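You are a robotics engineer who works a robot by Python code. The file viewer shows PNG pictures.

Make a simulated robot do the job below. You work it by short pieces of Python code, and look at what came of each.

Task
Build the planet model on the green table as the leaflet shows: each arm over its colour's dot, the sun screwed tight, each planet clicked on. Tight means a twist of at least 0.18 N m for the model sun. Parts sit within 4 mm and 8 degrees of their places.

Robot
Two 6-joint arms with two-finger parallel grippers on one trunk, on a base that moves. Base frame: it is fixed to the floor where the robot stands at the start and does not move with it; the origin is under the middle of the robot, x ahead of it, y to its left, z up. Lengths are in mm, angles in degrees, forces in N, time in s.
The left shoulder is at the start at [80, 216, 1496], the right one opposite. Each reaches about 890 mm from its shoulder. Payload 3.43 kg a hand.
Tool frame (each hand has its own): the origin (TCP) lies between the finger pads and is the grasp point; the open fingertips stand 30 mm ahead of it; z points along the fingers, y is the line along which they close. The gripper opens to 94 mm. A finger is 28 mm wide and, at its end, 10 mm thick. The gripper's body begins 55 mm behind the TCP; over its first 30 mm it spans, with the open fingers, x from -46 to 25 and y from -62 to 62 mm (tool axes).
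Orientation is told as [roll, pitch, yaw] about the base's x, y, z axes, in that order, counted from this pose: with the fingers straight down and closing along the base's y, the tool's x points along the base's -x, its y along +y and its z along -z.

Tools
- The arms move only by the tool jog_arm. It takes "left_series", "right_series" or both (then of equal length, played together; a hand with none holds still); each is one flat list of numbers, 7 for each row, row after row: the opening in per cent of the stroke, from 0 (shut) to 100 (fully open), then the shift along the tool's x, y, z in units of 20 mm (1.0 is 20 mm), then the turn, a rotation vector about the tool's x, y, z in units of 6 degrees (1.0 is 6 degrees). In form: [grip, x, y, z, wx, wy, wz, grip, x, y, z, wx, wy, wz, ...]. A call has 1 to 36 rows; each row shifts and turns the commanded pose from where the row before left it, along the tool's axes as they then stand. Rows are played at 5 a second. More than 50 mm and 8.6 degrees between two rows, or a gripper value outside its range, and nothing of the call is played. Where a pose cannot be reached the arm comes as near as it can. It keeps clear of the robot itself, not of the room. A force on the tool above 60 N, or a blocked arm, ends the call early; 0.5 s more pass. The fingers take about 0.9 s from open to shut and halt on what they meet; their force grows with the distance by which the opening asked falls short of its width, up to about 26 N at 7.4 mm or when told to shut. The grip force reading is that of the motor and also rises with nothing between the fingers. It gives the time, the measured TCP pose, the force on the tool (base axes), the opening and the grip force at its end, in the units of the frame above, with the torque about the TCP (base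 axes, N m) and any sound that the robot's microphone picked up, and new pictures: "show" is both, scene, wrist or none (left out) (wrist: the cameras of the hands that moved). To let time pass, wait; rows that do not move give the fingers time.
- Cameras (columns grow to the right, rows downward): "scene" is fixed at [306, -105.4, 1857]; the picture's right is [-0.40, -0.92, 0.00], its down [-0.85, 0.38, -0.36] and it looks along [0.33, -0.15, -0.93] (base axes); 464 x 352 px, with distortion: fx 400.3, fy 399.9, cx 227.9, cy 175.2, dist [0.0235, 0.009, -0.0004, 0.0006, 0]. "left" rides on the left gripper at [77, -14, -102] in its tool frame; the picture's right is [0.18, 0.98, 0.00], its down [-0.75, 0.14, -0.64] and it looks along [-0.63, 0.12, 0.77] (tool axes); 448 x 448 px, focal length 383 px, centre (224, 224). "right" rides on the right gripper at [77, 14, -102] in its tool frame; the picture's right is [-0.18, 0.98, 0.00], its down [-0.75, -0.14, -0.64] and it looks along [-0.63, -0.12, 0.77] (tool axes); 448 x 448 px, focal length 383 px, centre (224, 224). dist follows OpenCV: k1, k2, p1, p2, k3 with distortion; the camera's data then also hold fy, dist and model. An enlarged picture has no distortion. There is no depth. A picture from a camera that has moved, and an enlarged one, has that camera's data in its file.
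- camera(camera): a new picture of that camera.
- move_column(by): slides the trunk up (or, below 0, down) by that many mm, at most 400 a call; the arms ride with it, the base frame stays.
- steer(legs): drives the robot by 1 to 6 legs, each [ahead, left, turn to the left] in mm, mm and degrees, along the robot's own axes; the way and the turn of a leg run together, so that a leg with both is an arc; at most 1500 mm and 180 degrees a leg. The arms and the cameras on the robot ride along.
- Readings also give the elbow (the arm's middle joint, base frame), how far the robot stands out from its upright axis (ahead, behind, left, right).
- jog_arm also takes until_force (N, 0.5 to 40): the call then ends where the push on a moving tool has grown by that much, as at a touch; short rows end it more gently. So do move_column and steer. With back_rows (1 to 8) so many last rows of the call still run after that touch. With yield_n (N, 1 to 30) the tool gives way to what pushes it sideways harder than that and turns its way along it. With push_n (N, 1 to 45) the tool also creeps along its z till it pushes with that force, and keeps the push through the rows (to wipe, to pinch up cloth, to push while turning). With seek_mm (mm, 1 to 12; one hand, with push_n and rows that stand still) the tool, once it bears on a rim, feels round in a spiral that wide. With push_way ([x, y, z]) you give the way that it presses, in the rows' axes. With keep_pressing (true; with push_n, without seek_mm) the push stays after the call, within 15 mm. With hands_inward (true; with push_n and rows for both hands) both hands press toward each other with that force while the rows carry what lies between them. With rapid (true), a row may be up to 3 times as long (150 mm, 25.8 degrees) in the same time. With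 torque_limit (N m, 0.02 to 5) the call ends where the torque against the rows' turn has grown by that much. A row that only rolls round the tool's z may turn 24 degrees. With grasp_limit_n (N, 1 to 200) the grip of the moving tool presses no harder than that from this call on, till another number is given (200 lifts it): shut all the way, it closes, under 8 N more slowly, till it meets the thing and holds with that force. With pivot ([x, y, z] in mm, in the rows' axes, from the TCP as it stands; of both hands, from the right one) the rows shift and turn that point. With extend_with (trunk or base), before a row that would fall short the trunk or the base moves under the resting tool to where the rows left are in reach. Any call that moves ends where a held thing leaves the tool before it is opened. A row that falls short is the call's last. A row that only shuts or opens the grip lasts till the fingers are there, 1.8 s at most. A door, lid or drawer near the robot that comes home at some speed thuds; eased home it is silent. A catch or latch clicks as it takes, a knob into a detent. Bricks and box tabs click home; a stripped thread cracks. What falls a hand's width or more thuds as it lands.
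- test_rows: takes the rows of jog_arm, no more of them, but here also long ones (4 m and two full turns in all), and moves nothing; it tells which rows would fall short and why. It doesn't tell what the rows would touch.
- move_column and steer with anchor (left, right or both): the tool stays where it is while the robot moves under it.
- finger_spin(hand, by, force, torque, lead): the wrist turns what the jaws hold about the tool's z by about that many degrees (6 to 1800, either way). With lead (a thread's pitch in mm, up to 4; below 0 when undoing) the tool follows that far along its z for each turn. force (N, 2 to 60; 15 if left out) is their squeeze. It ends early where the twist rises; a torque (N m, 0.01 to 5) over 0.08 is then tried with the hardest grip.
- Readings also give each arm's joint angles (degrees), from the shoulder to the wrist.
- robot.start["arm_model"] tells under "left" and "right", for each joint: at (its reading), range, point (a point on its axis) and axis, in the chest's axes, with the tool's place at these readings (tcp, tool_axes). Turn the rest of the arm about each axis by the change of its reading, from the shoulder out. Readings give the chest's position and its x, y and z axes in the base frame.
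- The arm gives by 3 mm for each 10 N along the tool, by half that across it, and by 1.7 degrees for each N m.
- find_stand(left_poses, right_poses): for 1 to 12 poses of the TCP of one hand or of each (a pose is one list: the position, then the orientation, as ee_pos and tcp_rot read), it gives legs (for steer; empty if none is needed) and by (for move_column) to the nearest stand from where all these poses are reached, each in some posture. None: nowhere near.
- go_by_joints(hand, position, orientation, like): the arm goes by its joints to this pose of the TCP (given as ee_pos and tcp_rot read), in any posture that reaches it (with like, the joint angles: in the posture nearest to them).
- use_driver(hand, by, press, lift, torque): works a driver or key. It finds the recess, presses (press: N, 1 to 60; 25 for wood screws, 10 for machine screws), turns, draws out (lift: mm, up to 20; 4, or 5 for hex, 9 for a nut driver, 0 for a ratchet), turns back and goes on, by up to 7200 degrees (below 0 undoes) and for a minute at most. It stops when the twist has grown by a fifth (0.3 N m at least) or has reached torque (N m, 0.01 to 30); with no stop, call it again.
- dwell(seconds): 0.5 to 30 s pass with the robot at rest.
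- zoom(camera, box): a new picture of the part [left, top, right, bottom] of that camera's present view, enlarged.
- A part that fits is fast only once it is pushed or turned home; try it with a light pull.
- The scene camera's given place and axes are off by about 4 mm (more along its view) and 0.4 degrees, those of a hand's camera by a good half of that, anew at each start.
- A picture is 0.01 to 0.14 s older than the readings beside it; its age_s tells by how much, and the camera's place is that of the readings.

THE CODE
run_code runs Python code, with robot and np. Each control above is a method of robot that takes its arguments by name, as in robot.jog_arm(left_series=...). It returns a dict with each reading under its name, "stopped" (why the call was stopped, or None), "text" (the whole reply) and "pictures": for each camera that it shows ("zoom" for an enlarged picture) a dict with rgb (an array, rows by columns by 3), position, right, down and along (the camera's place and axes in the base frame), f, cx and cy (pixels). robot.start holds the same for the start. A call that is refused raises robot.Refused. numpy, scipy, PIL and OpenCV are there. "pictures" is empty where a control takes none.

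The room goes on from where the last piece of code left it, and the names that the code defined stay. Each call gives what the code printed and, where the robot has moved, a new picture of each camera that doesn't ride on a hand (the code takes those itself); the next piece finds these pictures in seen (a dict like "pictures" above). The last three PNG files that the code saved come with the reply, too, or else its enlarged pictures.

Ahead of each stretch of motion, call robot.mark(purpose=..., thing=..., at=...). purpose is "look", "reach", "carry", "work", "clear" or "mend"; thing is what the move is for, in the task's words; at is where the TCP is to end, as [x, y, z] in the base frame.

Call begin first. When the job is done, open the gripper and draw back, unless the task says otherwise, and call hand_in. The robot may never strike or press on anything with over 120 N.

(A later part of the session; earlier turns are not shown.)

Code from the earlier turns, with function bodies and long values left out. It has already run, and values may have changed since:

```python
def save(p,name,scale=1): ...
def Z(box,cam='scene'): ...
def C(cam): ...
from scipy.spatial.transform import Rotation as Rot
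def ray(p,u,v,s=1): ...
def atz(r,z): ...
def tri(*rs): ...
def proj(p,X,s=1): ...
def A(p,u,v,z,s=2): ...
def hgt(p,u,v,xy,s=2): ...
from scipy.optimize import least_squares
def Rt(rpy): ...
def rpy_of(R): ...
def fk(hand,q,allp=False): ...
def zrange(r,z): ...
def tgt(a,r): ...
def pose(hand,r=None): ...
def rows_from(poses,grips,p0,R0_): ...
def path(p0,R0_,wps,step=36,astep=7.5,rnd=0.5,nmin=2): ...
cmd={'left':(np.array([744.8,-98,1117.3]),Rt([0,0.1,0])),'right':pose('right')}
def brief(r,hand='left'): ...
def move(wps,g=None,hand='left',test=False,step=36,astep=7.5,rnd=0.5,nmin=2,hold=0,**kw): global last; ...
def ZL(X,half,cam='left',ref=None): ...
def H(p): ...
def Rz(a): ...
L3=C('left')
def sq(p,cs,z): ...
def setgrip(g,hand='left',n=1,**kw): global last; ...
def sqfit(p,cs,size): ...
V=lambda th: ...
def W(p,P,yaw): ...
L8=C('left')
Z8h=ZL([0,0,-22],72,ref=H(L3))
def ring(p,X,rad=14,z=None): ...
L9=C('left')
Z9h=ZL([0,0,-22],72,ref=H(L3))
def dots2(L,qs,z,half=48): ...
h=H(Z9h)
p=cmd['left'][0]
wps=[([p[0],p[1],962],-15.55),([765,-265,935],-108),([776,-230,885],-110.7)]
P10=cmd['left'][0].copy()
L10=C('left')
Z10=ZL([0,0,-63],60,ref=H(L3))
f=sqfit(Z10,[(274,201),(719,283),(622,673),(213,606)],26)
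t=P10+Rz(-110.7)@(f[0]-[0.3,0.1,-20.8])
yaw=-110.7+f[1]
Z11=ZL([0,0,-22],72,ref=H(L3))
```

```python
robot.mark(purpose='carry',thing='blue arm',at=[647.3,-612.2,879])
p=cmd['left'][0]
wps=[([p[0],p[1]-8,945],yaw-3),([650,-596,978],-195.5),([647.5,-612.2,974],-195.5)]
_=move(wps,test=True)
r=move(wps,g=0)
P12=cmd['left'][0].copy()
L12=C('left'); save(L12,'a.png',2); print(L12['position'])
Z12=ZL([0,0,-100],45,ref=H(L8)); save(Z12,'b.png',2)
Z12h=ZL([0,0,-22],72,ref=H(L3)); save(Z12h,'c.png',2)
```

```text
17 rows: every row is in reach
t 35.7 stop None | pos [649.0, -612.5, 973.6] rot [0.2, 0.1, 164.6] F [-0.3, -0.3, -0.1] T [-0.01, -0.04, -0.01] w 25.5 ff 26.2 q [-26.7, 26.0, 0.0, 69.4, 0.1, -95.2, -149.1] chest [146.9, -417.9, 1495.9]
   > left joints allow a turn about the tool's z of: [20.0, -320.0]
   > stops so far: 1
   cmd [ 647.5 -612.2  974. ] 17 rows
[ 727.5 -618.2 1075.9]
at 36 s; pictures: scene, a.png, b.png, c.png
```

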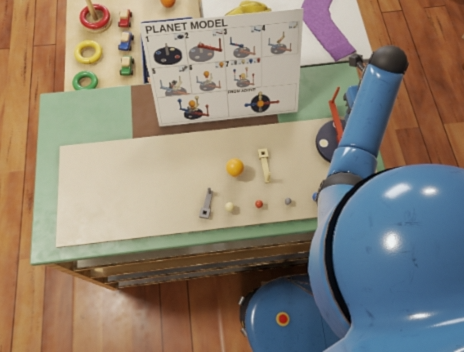

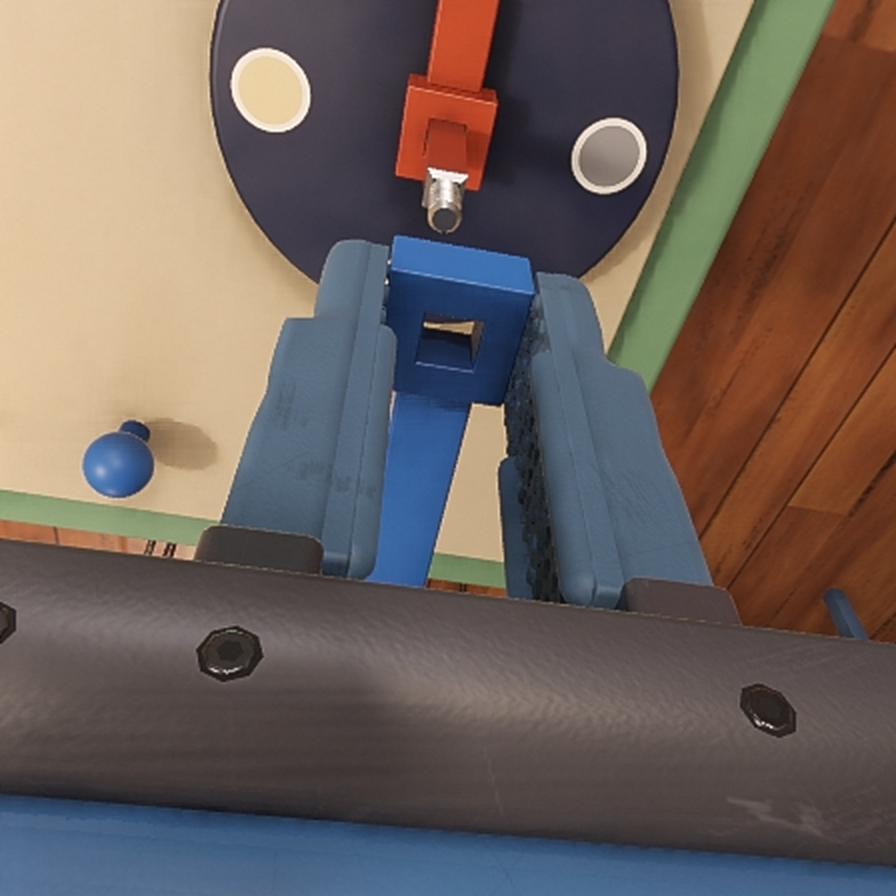

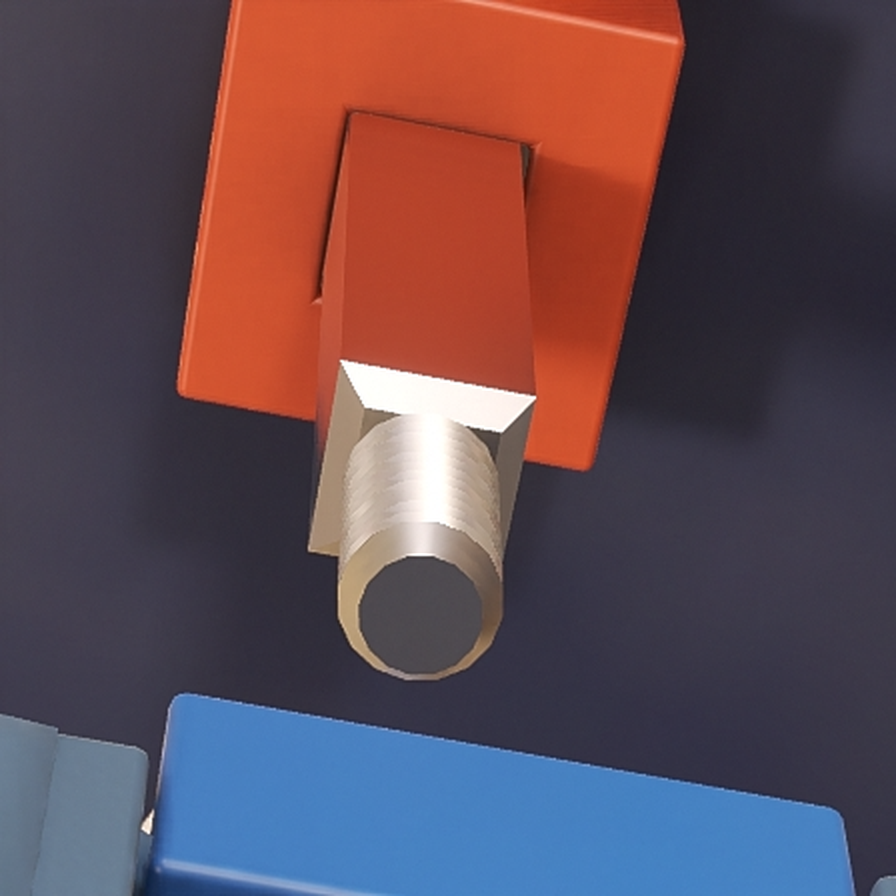

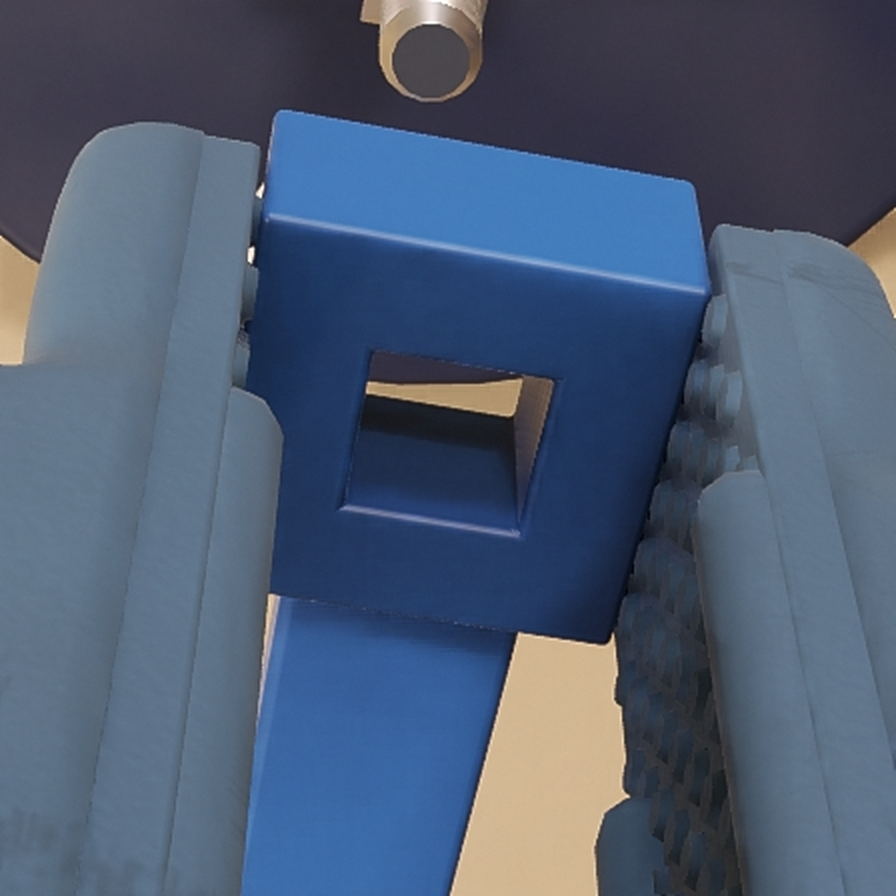

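```python
def postfit(L,qs,z,half=36):
    m,r_,a,rad=dots2(L,qs,z,half); o=H(L)['position']; return o+(m-o)*53.2/r_,a
pf=postfit(L12,[(271,89),(609,155)],-145); print(pf)
o=H(L8)['position']; print('red time',o+(np.array([0.56,-1.26,-142])-o)*53.2/52.905)
def hubfit(p,obs):
    """obs: dict corner-> pixel; corners by (sx,sy,top)"""
    h=H(p); K=np.array([[13*a,13*b,0 if c else -14] for a,b,c in obs],float); U=np.array(list(obs.values()),float)
    f=lambda x:(proj(h,K@Rot.from_euler('y',x[3],degrees=True).as_matrix().T+x[:3],2)-U).ravel()
    s=least_squares(f,[0,0,-21,0]); return s.x,np.abs(s.fun).max().round(1)
print('blue',hubfit(Z12h,{(-1,-1,1):(264,212),(-1,1,1):(711,290),(1,1,1):(609,646),(-1,-1,0):(275,108),(-1,1,0):(694,181)}))
print('red',hubfit(Z8h,{(-1,-1,1):(263,232),(-1,1,1):(714,311),(1,1,1):(611,666),(-1,-1,0):(274,126),(-1,1,0):(697,199)}))
print('hole',sq(Z12h,[(369,346),(565,378),(523,540),(338,511)],-22))
h=H(Z12); g_=[A(h,*q,pf[0][2]+53.8) for q in [(340,359),(537,396),(308,551)]]; print('top',(g_[1]+g_[2])/2,np.linalg.norm(g_[0]-g_[1]),np.linalg.norm(g_[0]-g_[2]))
Z12p=Z([22,192,102,272],'left'); save(Z12p,'a.png',2)
```

```text
(array([  -0.85,   -1.79, -146.19]), np.float64(0.045822826411523465))
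red time [   0.98   -1.19 -143.35]
blue (array([  0.31,  -0.05, -22.62,  -0.24]), np.float64(1.8))
red (array([  0.65,   0.05, -20.88,  -0.11]), np.float64(2.2))
hole (array([  0.02,  -0.05, -22.  ]), array([11.65, 11.66, 11.68, 11.57]), np.float64(-0.03))
top [ -1.07  -1.56 -92.39] 10.137872487354757 10.153346452546373
at 36 s; pictures: a.png
```

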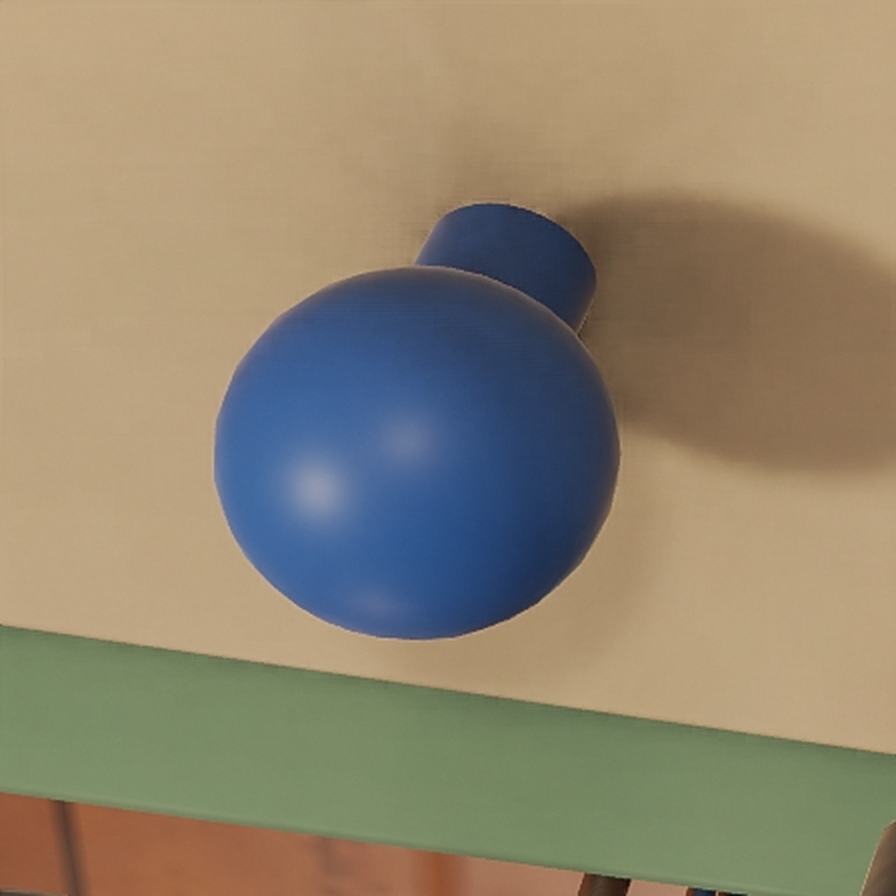

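```python
t=P12+Rz(-195.5)@np.array([-1.2,-1.3,0])
r=move([([t[0],t[1],947],-195.5),([t[0],t[1],878.3],-195.5)],g=0,step=12,until_force=5)
L13=C('left'); save(L13,'a.png',2); print(L13['position'])
Z13h=ZL([0,0,-26],80,ref=H(L3)); save(Z13h,'b.png',2)
```

```text
t 40.0 stop None | pos [651.1, -612.2, 878.7] rot [0.3, 0.0, 164.6] F [-1.8, -1.9, 0.3] T [-0.06, 0.06, 0.01] w 25.5 ff 25.9 q [-26.3, 30.3, 0.0, 44.6, 0.3, -74.7, -149.5] chest [146.5, -418.4, 1495.9]
   > left joints allow a turn about the tool's z of: [20.0, -320.0]
   > stops so far: 1
   cmd [ 649.   -611.27  878.3 ] 10 rows
[ 729.3 -618.9  980.3]
at 40 s; pictures: scene, a.png, b.png
```

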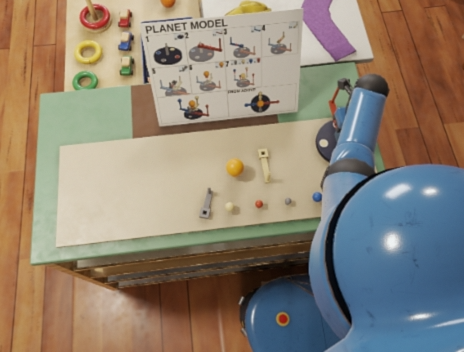

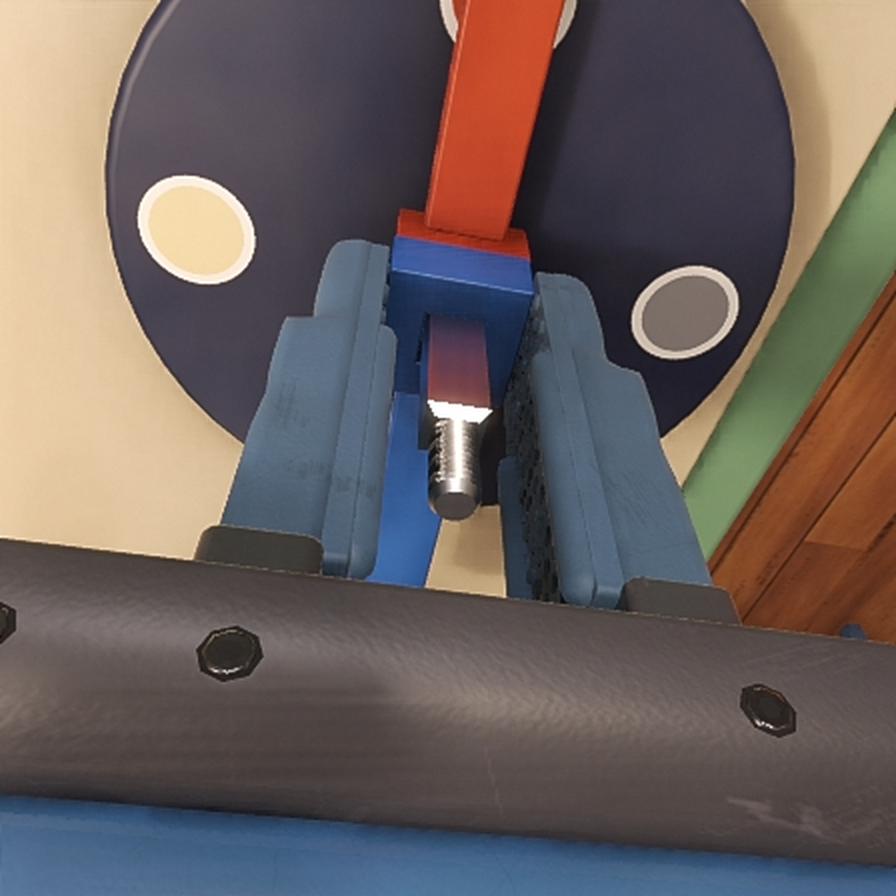

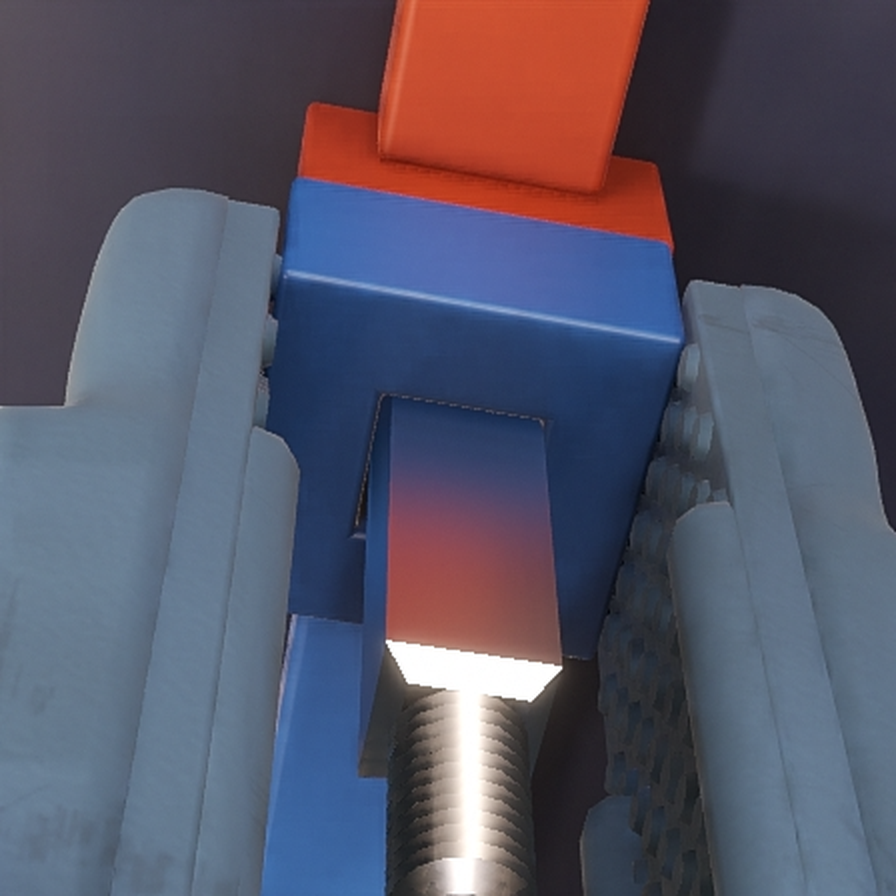

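```python
pf=postfit(L13,[(196,229),(685,312)],-50.6,48); print(pf, cmd['left'][0]+Rz(-195.5)@pf[0])
assert abs(pf[0][2]+50.6)<1.5
robot.mark(purpose='clear',thing='blue arm',at=[649,-611,955])
r=setgrip(48)
robot.mark(purpose='reach',thing='cream arm',at=[707,-388,843])
p=cmd['left'][0]
wps=[([p[0],p[1],965],-195.5),([680,-495,965],-106),([705,-394,930],-20),([707,-388.2,885],-16.25)]
_=move(wps,test=True,astep=8.3)
r=move(wps,g=48,astep=8.3)
P14=cmd['left'][0].copy()
L14=C('left'); save(L14,'a.png',2); print(L14['position'])
Z14=ZL([0,0,-63],60,ref=H(L3)); save(Z14,'b.png',2)
save(Z([300,85,400,185]),'c.png',2)
```

```text
(array([  0.36,   0.03, -49.9 ]), np.float64(0.15021420676971786)) [ 648.65 -611.2   828.4 ]
t 41.0 stop None | pos [650.3, -611.1, 878.6] rot [-0.2, 0.1, 164.7] F [-0.6, 0.0, -0.4] T [0.03, 0.03, -0.02] w 45.1 ff 0.0 q [-26.6, 30.5, 0.0, 44.1, -0.2, -74.6, -149.2] chest [146.6, -418.0, 1495.9]
   > left_mean force: [-0.41, -0.72, 0.18]
   > right_mean force: [0.27, -0.01, 0.04]
   > left joints allow a turn about the tool's z of: [20.0, -320.0]
   > stops so far: 1
27 rows: every row is in reach
t 46.9 stop None | pos [707.2, -387.4, 885.4] rot [-0.1, -0.1, -16.1] F [-0.6, 1.1, 0.1] T [0.0, 0.03, 0.0] w 45.1 ff 0.1 q [0.3, 13.9, 0.0, 71.4, 0.2, -85.1, 3.2] chest [146.7, -417.8, 1495.9]
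   > left joints allow a turn about the tool's z of: [170.0, -160.0]
   > stops so far: 1
   cmd [ 707.  -388.2  885. ] 27 rows
[ 629.9 -379.9  986.1]
at 47 s; pictures: scene, a.png, b.png, c.png
```

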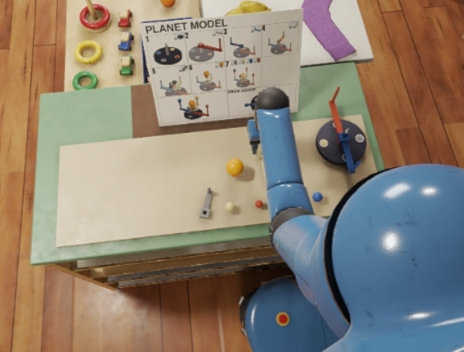

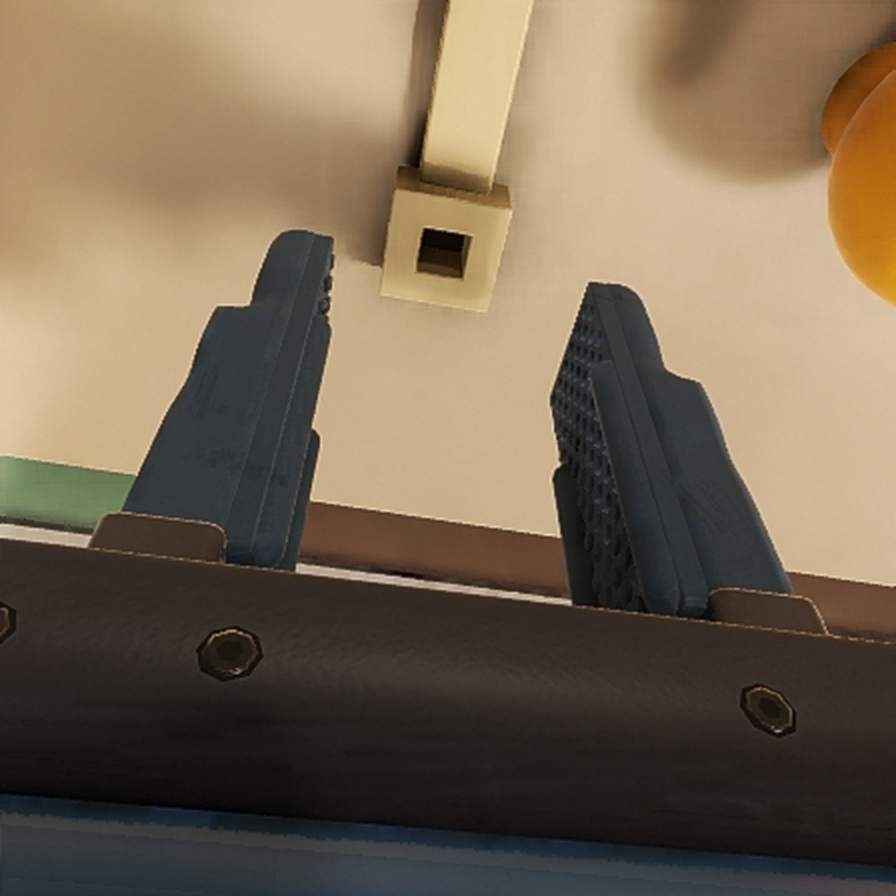

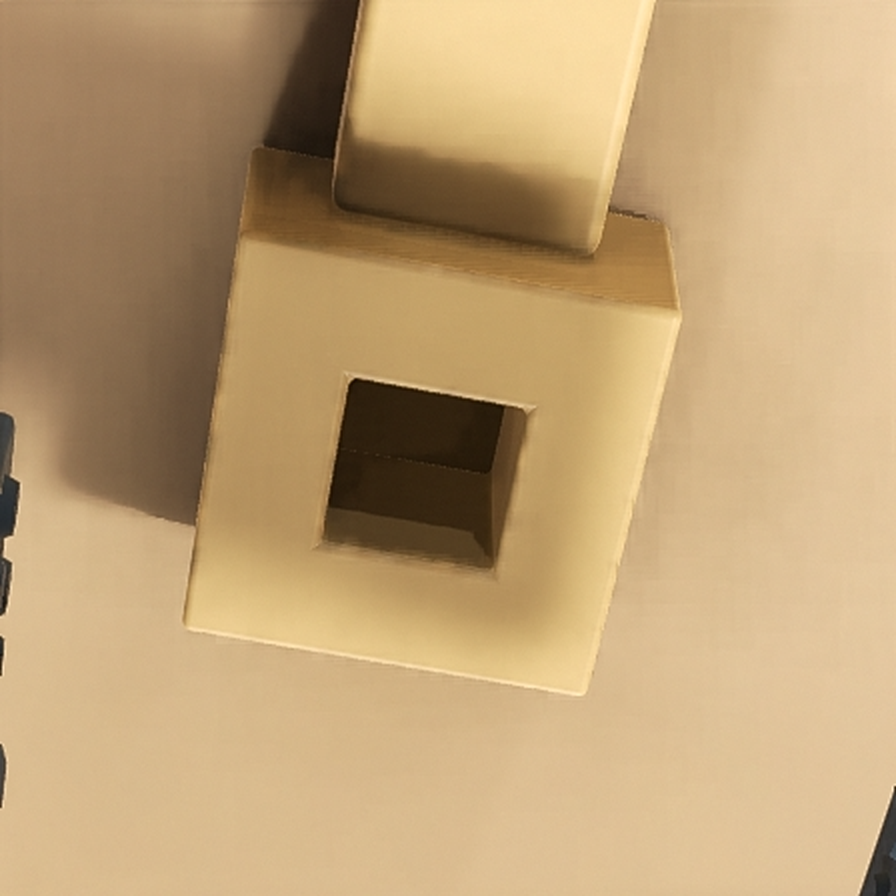

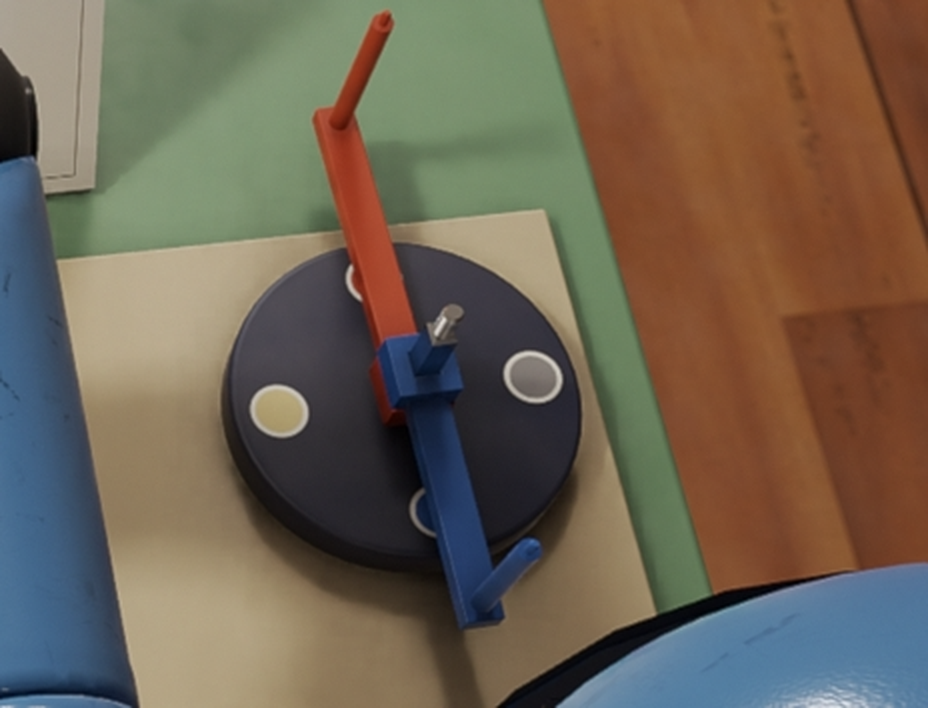

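```python
f=sqfit(Z14,[(240,230),(684,313),(586,698),(182,629)],26); print(f,P14+Rz(-16.25)@f[0])
assert np.linalg.norm(f[0][:2])<6 and abs(f[0][2]+63)<3
o=H(L14)['position']; c_=o+(f[0]-o)*(-62.8-o[2])/(f[0][2]-o[2])
t=P14+Rz(-16.25)@(c_-[0.3,-0.1,-21]); yaw=-16.25+f[1]
robot.mark(purpose='reach',thing='cream arm',at=t.round(1).tolist())
r=move([(t,yaw)],g=42,step=20)
r=setgrip(0)
assert 24<r['left_gripper_width']<27
POST=np.array([648.0,-611.7,828.5])
robot.mark(purpose='carry',thing='cream arm',at=[648,-611.7,891])
p=cmd['left'][0]
r=move([([p[0],p[1]-8,935],yaw-5),([660,-565,978],-90),([648,-611.7,974],-105.5)],g=0,astep=8.3)
P15=cmd['left'][0].copy()
L15=C('left'); save(L15,'a.png',2); print(L15['position'])
Z15=ZL([0,0,-105],60,ref=H(L8)); save(Z15,'b.png',2)
Z15h=ZL([0,0,-22],72,ref=H(L3)); save(Z15h,'c.png',2)
```

```text
(array([  1.  ,  -1.37, -60.91]), np.float64(-0.19), array([25.91, 26.12, 25.94, 26.03])) [ 707.58 -389.79  824.09]
t 48.0 stop None | pos [709.1, -389.4, 842.4] rot [-0.1, -0.1, -16.1] F [0.0, -0.3, 0.3] T [-0.04, 0.02, 0.03] w 39.5 ff 0.0 q [0.2, 16.8, 0.0, 59.4, 0.2, -76.0, 3.2] chest [146.8, -417.9, 1495.9]
   > left joints allow a turn about the tool's z of: [170.0, -170.0]
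   > stops so far: 1
   cmd [ 708.22 -389.71  843.2 ] 4 rows
t 49.0 stop None | pos [709.3, -389.5, 842.2] rot [-0.2, -0.2, -16.5] F [-0.8, 0.0, 0.1] T [-0.01, 0.04, 0.0] w 25.3 ff 25.5 q [0.2, 16.9, 0.0, 59.3, 0.2, -75.9, 2.7] chest [146.8, -417.8, 1495.9]
   > left_mean force: [-0.07, -0.2, 0.16]
   > right_mean force: [-0.26, -0.04, 0.0]
   > left joints allow a turn about the tool's z of: [170.0, -170.0]
   > stops so far: 1
t 52.4 stop None | pos [648.6, -612.3, 973.3] rot [-0.1, 0.1, -105.2] F [-0.2, 0.3, -0.5] T [-0.01, 0.06, 0.01] w 25.6 ff 25.7 q [-26.7, 26.4, 0.0, 68.6, 0.0, -95.1, -59.0] chest [146.8, -418.1, 1495.9]
   > left joints allow a turn about the tool's z of: [110.0, -230.0]
   > stops so far: 1
   cmd [ 648.  -611.7  974. ] 15 rows
[ 656.7 -536.2 1075.1]
at 52 s; pictures: scene, a.png, b.png, c.png
```

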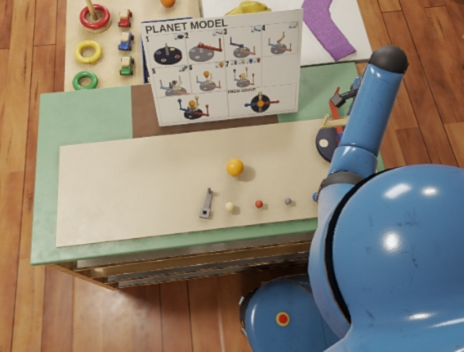

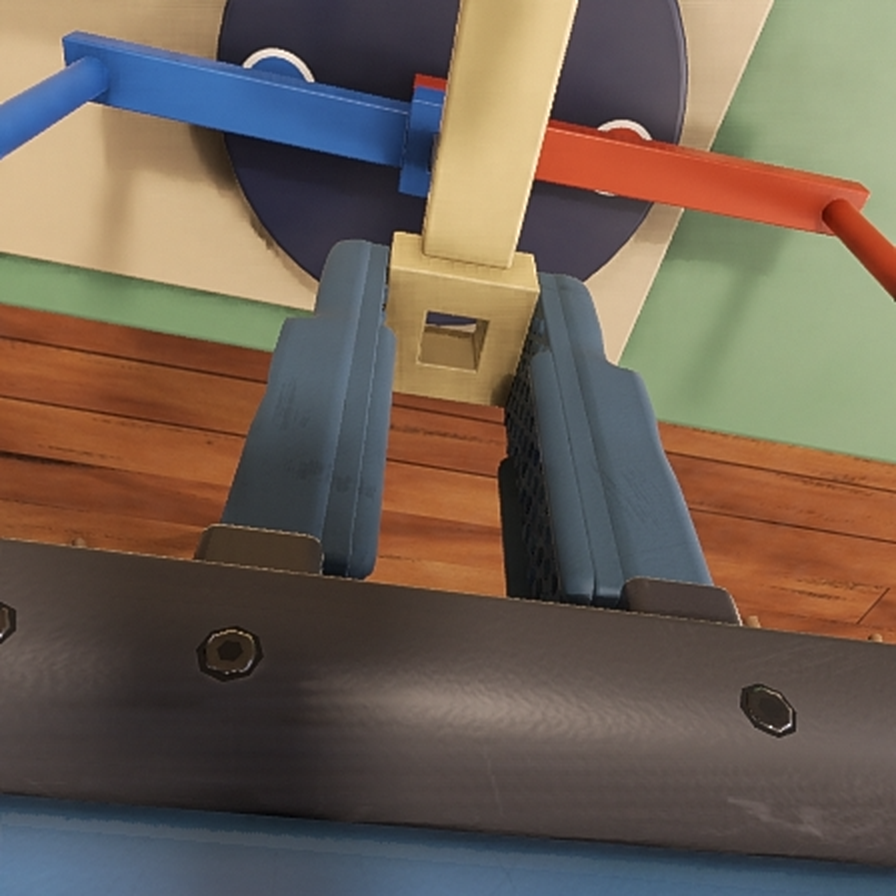

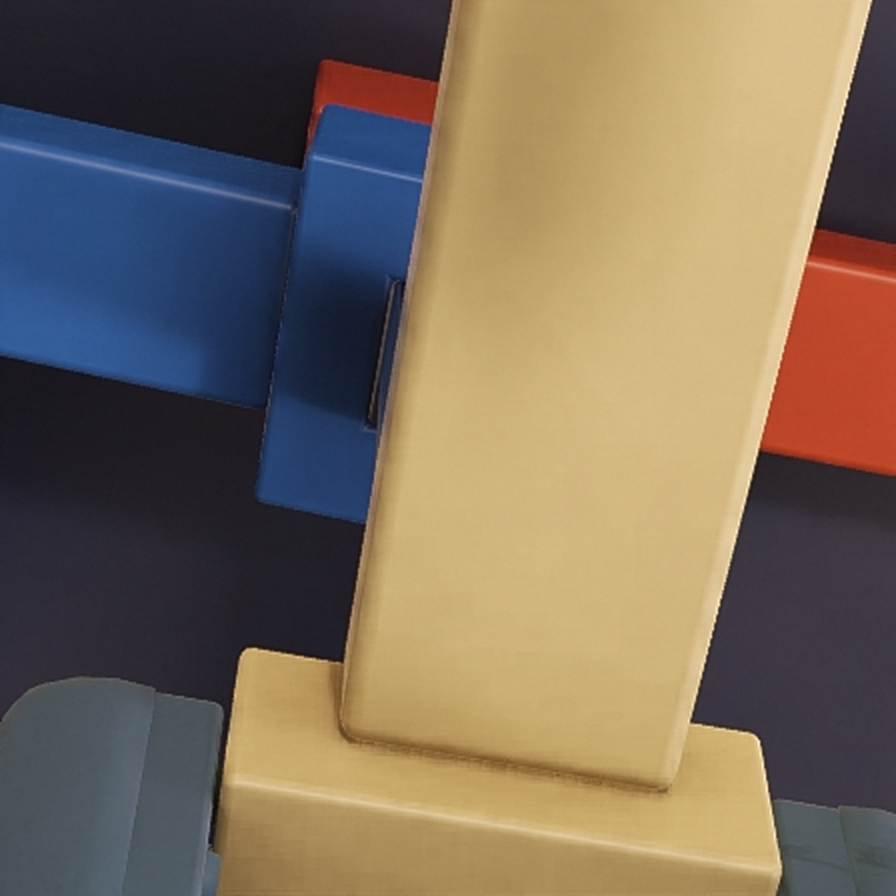

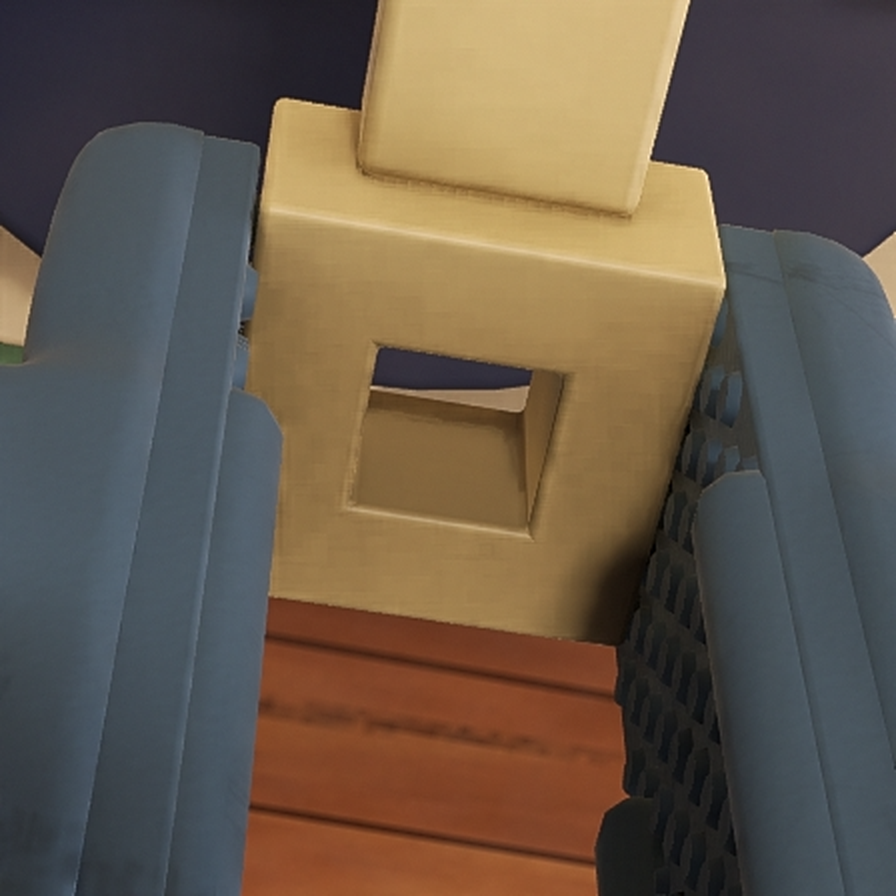

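```python
hf=hubfit(Z15h,{(-1,-1,1):(260,205),(-1,1,1):(728,286),(1,1,1):(620,648),(-1,-1,0):(275,96),(-1,1,0):(708,169)}); print(hf)
print('hole',sq(Z15h,[(374,340),(577,373),(533,540),(343,509)],hf[0][2]))
h=H(Z15); zb=828.5-974
print('blue hub',A(h,309,150,zb+28)+[13,13,0],A(h,255,501,zb+28)+[-13,13,0],'red',A(h,321,58,zb)+[13,13,0])
def circ(E):
    E=np.array(E)[:,:2]; s=least_squares(lambda x:np.linalg.norm(E-x[:2],axis=1)-x[2],[*E.mean(0),10]); return s.x,np.abs(s.fun).max().round(2)
print(circ([A(H(L15),*q,zb-1) for q in [(227,0),(217,70),(224,140),(250,205),(285,255),(318,286),(585,282),(630,252),(672,180),(688,90),(678,0)]]))
print('red time',circ([A(H(L8),*q,-144.5) for q in [(222,0),(210,80),(218,155),(245,216),(283,264),(314,288),(588,283),(630,248),(668,178),(681,90),(669,0)]]))
```

```text
(array([ -2.28,  -0.25, -18.55,   0.84]), np.float64(3.0))
hole (array([ -2.4 ,  -0.04, -18.55]), array([11.56, 11.72, 11.68, 11.57]), np.float64(-0.06))
blue hub [  -1.82    0.13 -117.5 ] [  -1.67    0.01 -117.5 ] red [  -1.03    0.22 -145.5 ]
(array([-0.58,  1.16, 72.29]), np.float64(1.67))
red time (array([ 0.64, -0.74, 72.05]), np.float64(1.27))
at 52 s; pictures: none, as the robot has not moved
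```

```python
t=P15+Rz(-105.5)@np.array([0.6,0.6,0])
r=move([([t[0],t[1],945],-105.5),([t[0],t[1],889.0],-105.5)],g=0,step=12,until_force=5)
L16=C('left'); save(L16,'a.png',2); print(L16['position'])
Z16h=ZL([0,0,-26],80,ref=H(L3)); save(Z16h,'b.png',2)
```

```text
t 55.6 stop stopped in row 7 (left hand): the force on the tool changed by as much as was asked; the commanded pose now lies on the row's line, as far along as the tool got | pos [649.8, -612.8, 914.3] rot [-0.2, 0.1, -105.2] F [0.4, 0.1, -0.3] T [0.0, -0.01, 0.01] w 25.6 ff 25.7 q [-26.7, 28.2, 0.0, 55.1, 0.0, -83.4, -58.9] chest [147.0, -417.8, 1495.9]
   > left joints allow a turn about the tool's z of: [110.0, -230.0]
   > stops so far: 1
   > stopped in row 7 (left hand): the force on the tool changed by as much as was asked; the commanded pose now lies on the row's line, as far along as the tool got
   cmd [ 648.42 -612.44  889.  ] 9 rows
[ 656.2 -536.6 1016. ]
at 56 s; pictures: scene, a.png, b.png
```

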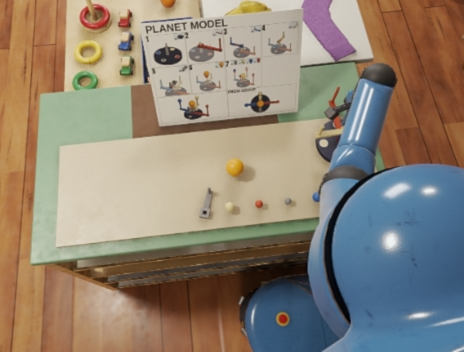

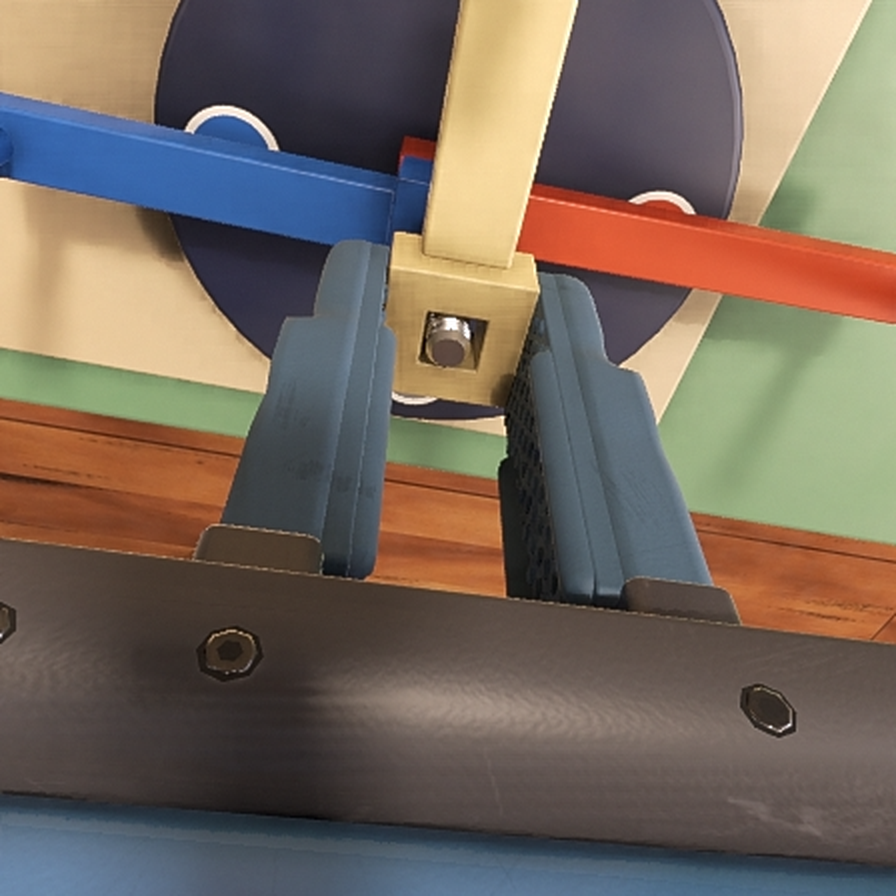

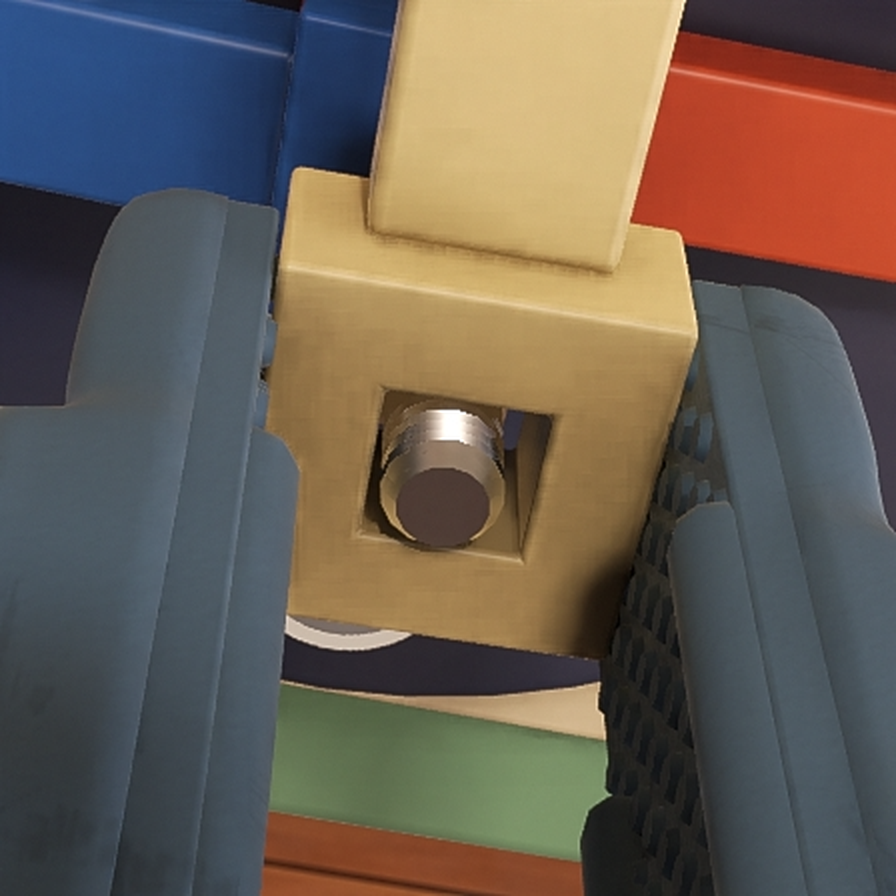

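```python
h=H(Z16h)
print('hole',sq(Z16h,[(381,385),(563,414),(524,564),(353,537)],-18.55))
for z in (-13.5,-14.7,-16): print(z,A(h,443,505,z),np.linalg.norm(A(h,397,503,z)-A(h,490,508,z)))
print('ref',np.linalg.norm(A(H(Z12),358,612,-74.5)-A(H(Z12),482,618,-74.5)))
print('blue hub',A(h,301,10,856.5-914.5)+[13,13,0])
```

```text
hole (array([ -2.38,  -0.08, -18.55]), array([11.56, 11.67, 11.65, 11.55]), np.float64(0.1))
-13.5 [ -3.33  -1.06 -13.5 ] 5.830621903772395
-14.7 [ -2.57  -0.92 -14.7 ] 5.892104735798112
-16 [ -1.75  -0.76 -16.  ] 5.958711137159311
ref 5.932255479623125
blue hub [ -2.79  -1.1  -58.  ]
at 56 s; pictures: none, as the robot has not moved
```

```python
cmd['left']=(np.array([648.42,-612.44,914.6]),cmd['left'][1])
t=cmd['left'][0]+Rz(-105.5)@np.array([0,-0.85,0])
r=move([([t[0],t[1],914],-105.5),([t[0],t[1],889.0],-105.5)],g=0,step=4,rnd=0,until_force=6)
L16=C('left'); save(L16,'a.png',2); print(L16['position'])
Z16h=ZL([0,0,-26],80,ref=H(L3)); save(Z16h,'b.png',2)
```

```text
t 57.8 stop None | pos [650.1, -612.9, 889.4] rot [0.1, 0.0, -105.2] F [-0.4, -2.2, 1.3] T [-0.1, 0.0, 0.0] w 25.6 ff 26.1 q [-26.7, 29.4, 0.0, 48.5, 0.1, -77.9, -59.0] chest [146.8, -418.4, 1495.9]
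   > left joints allow a turn about the tool's z of: [110.0, -230.0]
   > stops so far: 1
   cmd [ 647.6  -612.21  889.  ] 9 rows
[ 655.9 -535.3  992.2]
at 58 s; pictures: scene, a.png, b.png
```

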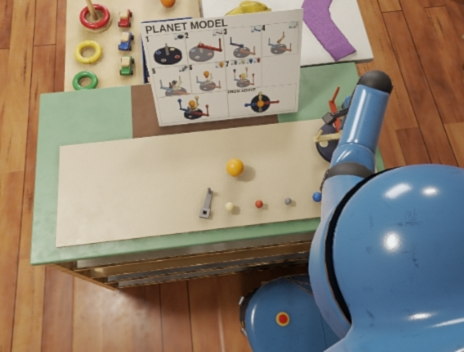

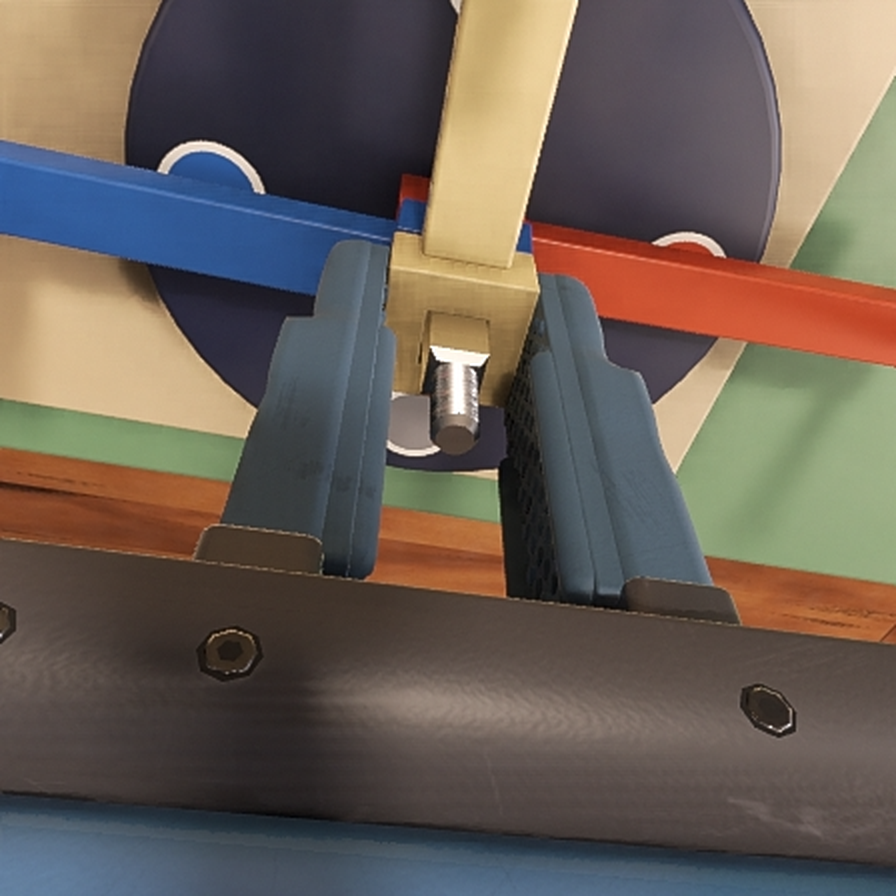

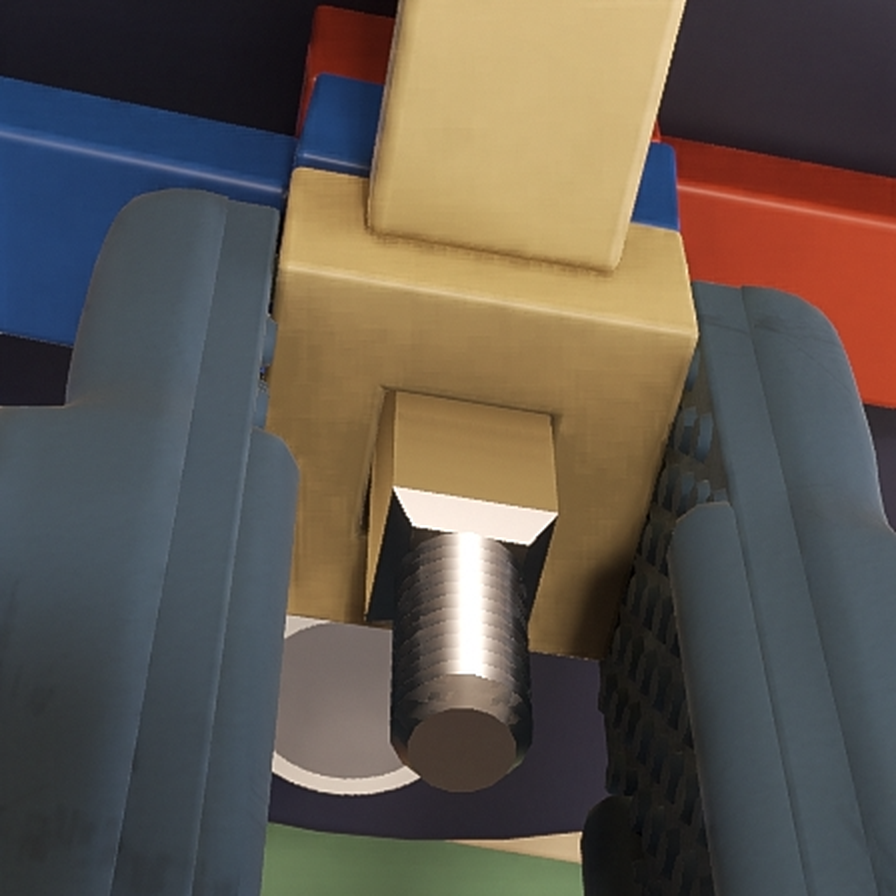

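```python
h=H(Z16h); print(hgt(h,317,72,[-15.3,-13]),hgt(h,316,4,[-15.3,-13]))
robot.mark(purpose='clear',thing='cream arm',at=[648,-612,965])
r=setgrip(48)
robot.mark(purpose='reach',thing='grey arm',at=[612,-169,844])
p=cmd['left'][0]
wps=[([p[0],p[1],968],-105.5),([638,-480,965],-85),([614,-190,925],-37),([612,-169.5,885],-35.7)]
_=move(wps,test=True,astep=8.3)
r=move(wps,g=48,astep=8.3)
P17=cmd['left'][0].copy()
L17=C('left'); save(L17,'a.png',2); print(L17['position'])
Z17=ZL([0,0,-63],60,ref=H(L3)); save(Z17,'b.png',2)
save(Z([295,85,395,185]),'c.png',2)
```

```text
(np.float64(-48.2), [0.31, 0.31]) (np.float64(-61.1), [0.02, 0.02])
t 58.3 stop None | pos [650.0, -612.7, 889.3] rot [0.0, 0.0, -105.2] F [-0.9, 0.6, -0.6] T [0.03, 0.01, -0.02] w 45.2 ff 0.0 q [-26.6, 29.2, 0.0, 48.7, 0.1, -77.9, -59.0] chest [146.7, -417.5, 1495.9]
   > left_mean force: [0.28, -1.54, 0.16]
   > right_mean force: [0.35, -0.21, 0.42]
   > left joints allow a turn about the tool's z of: [110.0, -230.0]
   > stops so far: 1
18 rows: every row is in reach
t 62.4 stop None | pos [614.0, -169.6, 886.4] rot [-0.1, -0.3, -35.6] F [-0.6, 0.0, 0.4] T [0.0, 0.01, -0.03] w 45.2 ff 0.0 q [32.6, -4.3, 0.0, 93.8, 0.3, -89.3, -48.6] chest [146.8, -417.7, 1495.9]
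   > left joints allow a turn about the tool's z of: [120.0, -220.0]
   > stops so far: 1
   cmd [ 612.  -169.5  885. ] 18 rows
[ 542.5 -136.5  987.5]
at 62 s; pictures: scene, a.png, b.png, c.png
```

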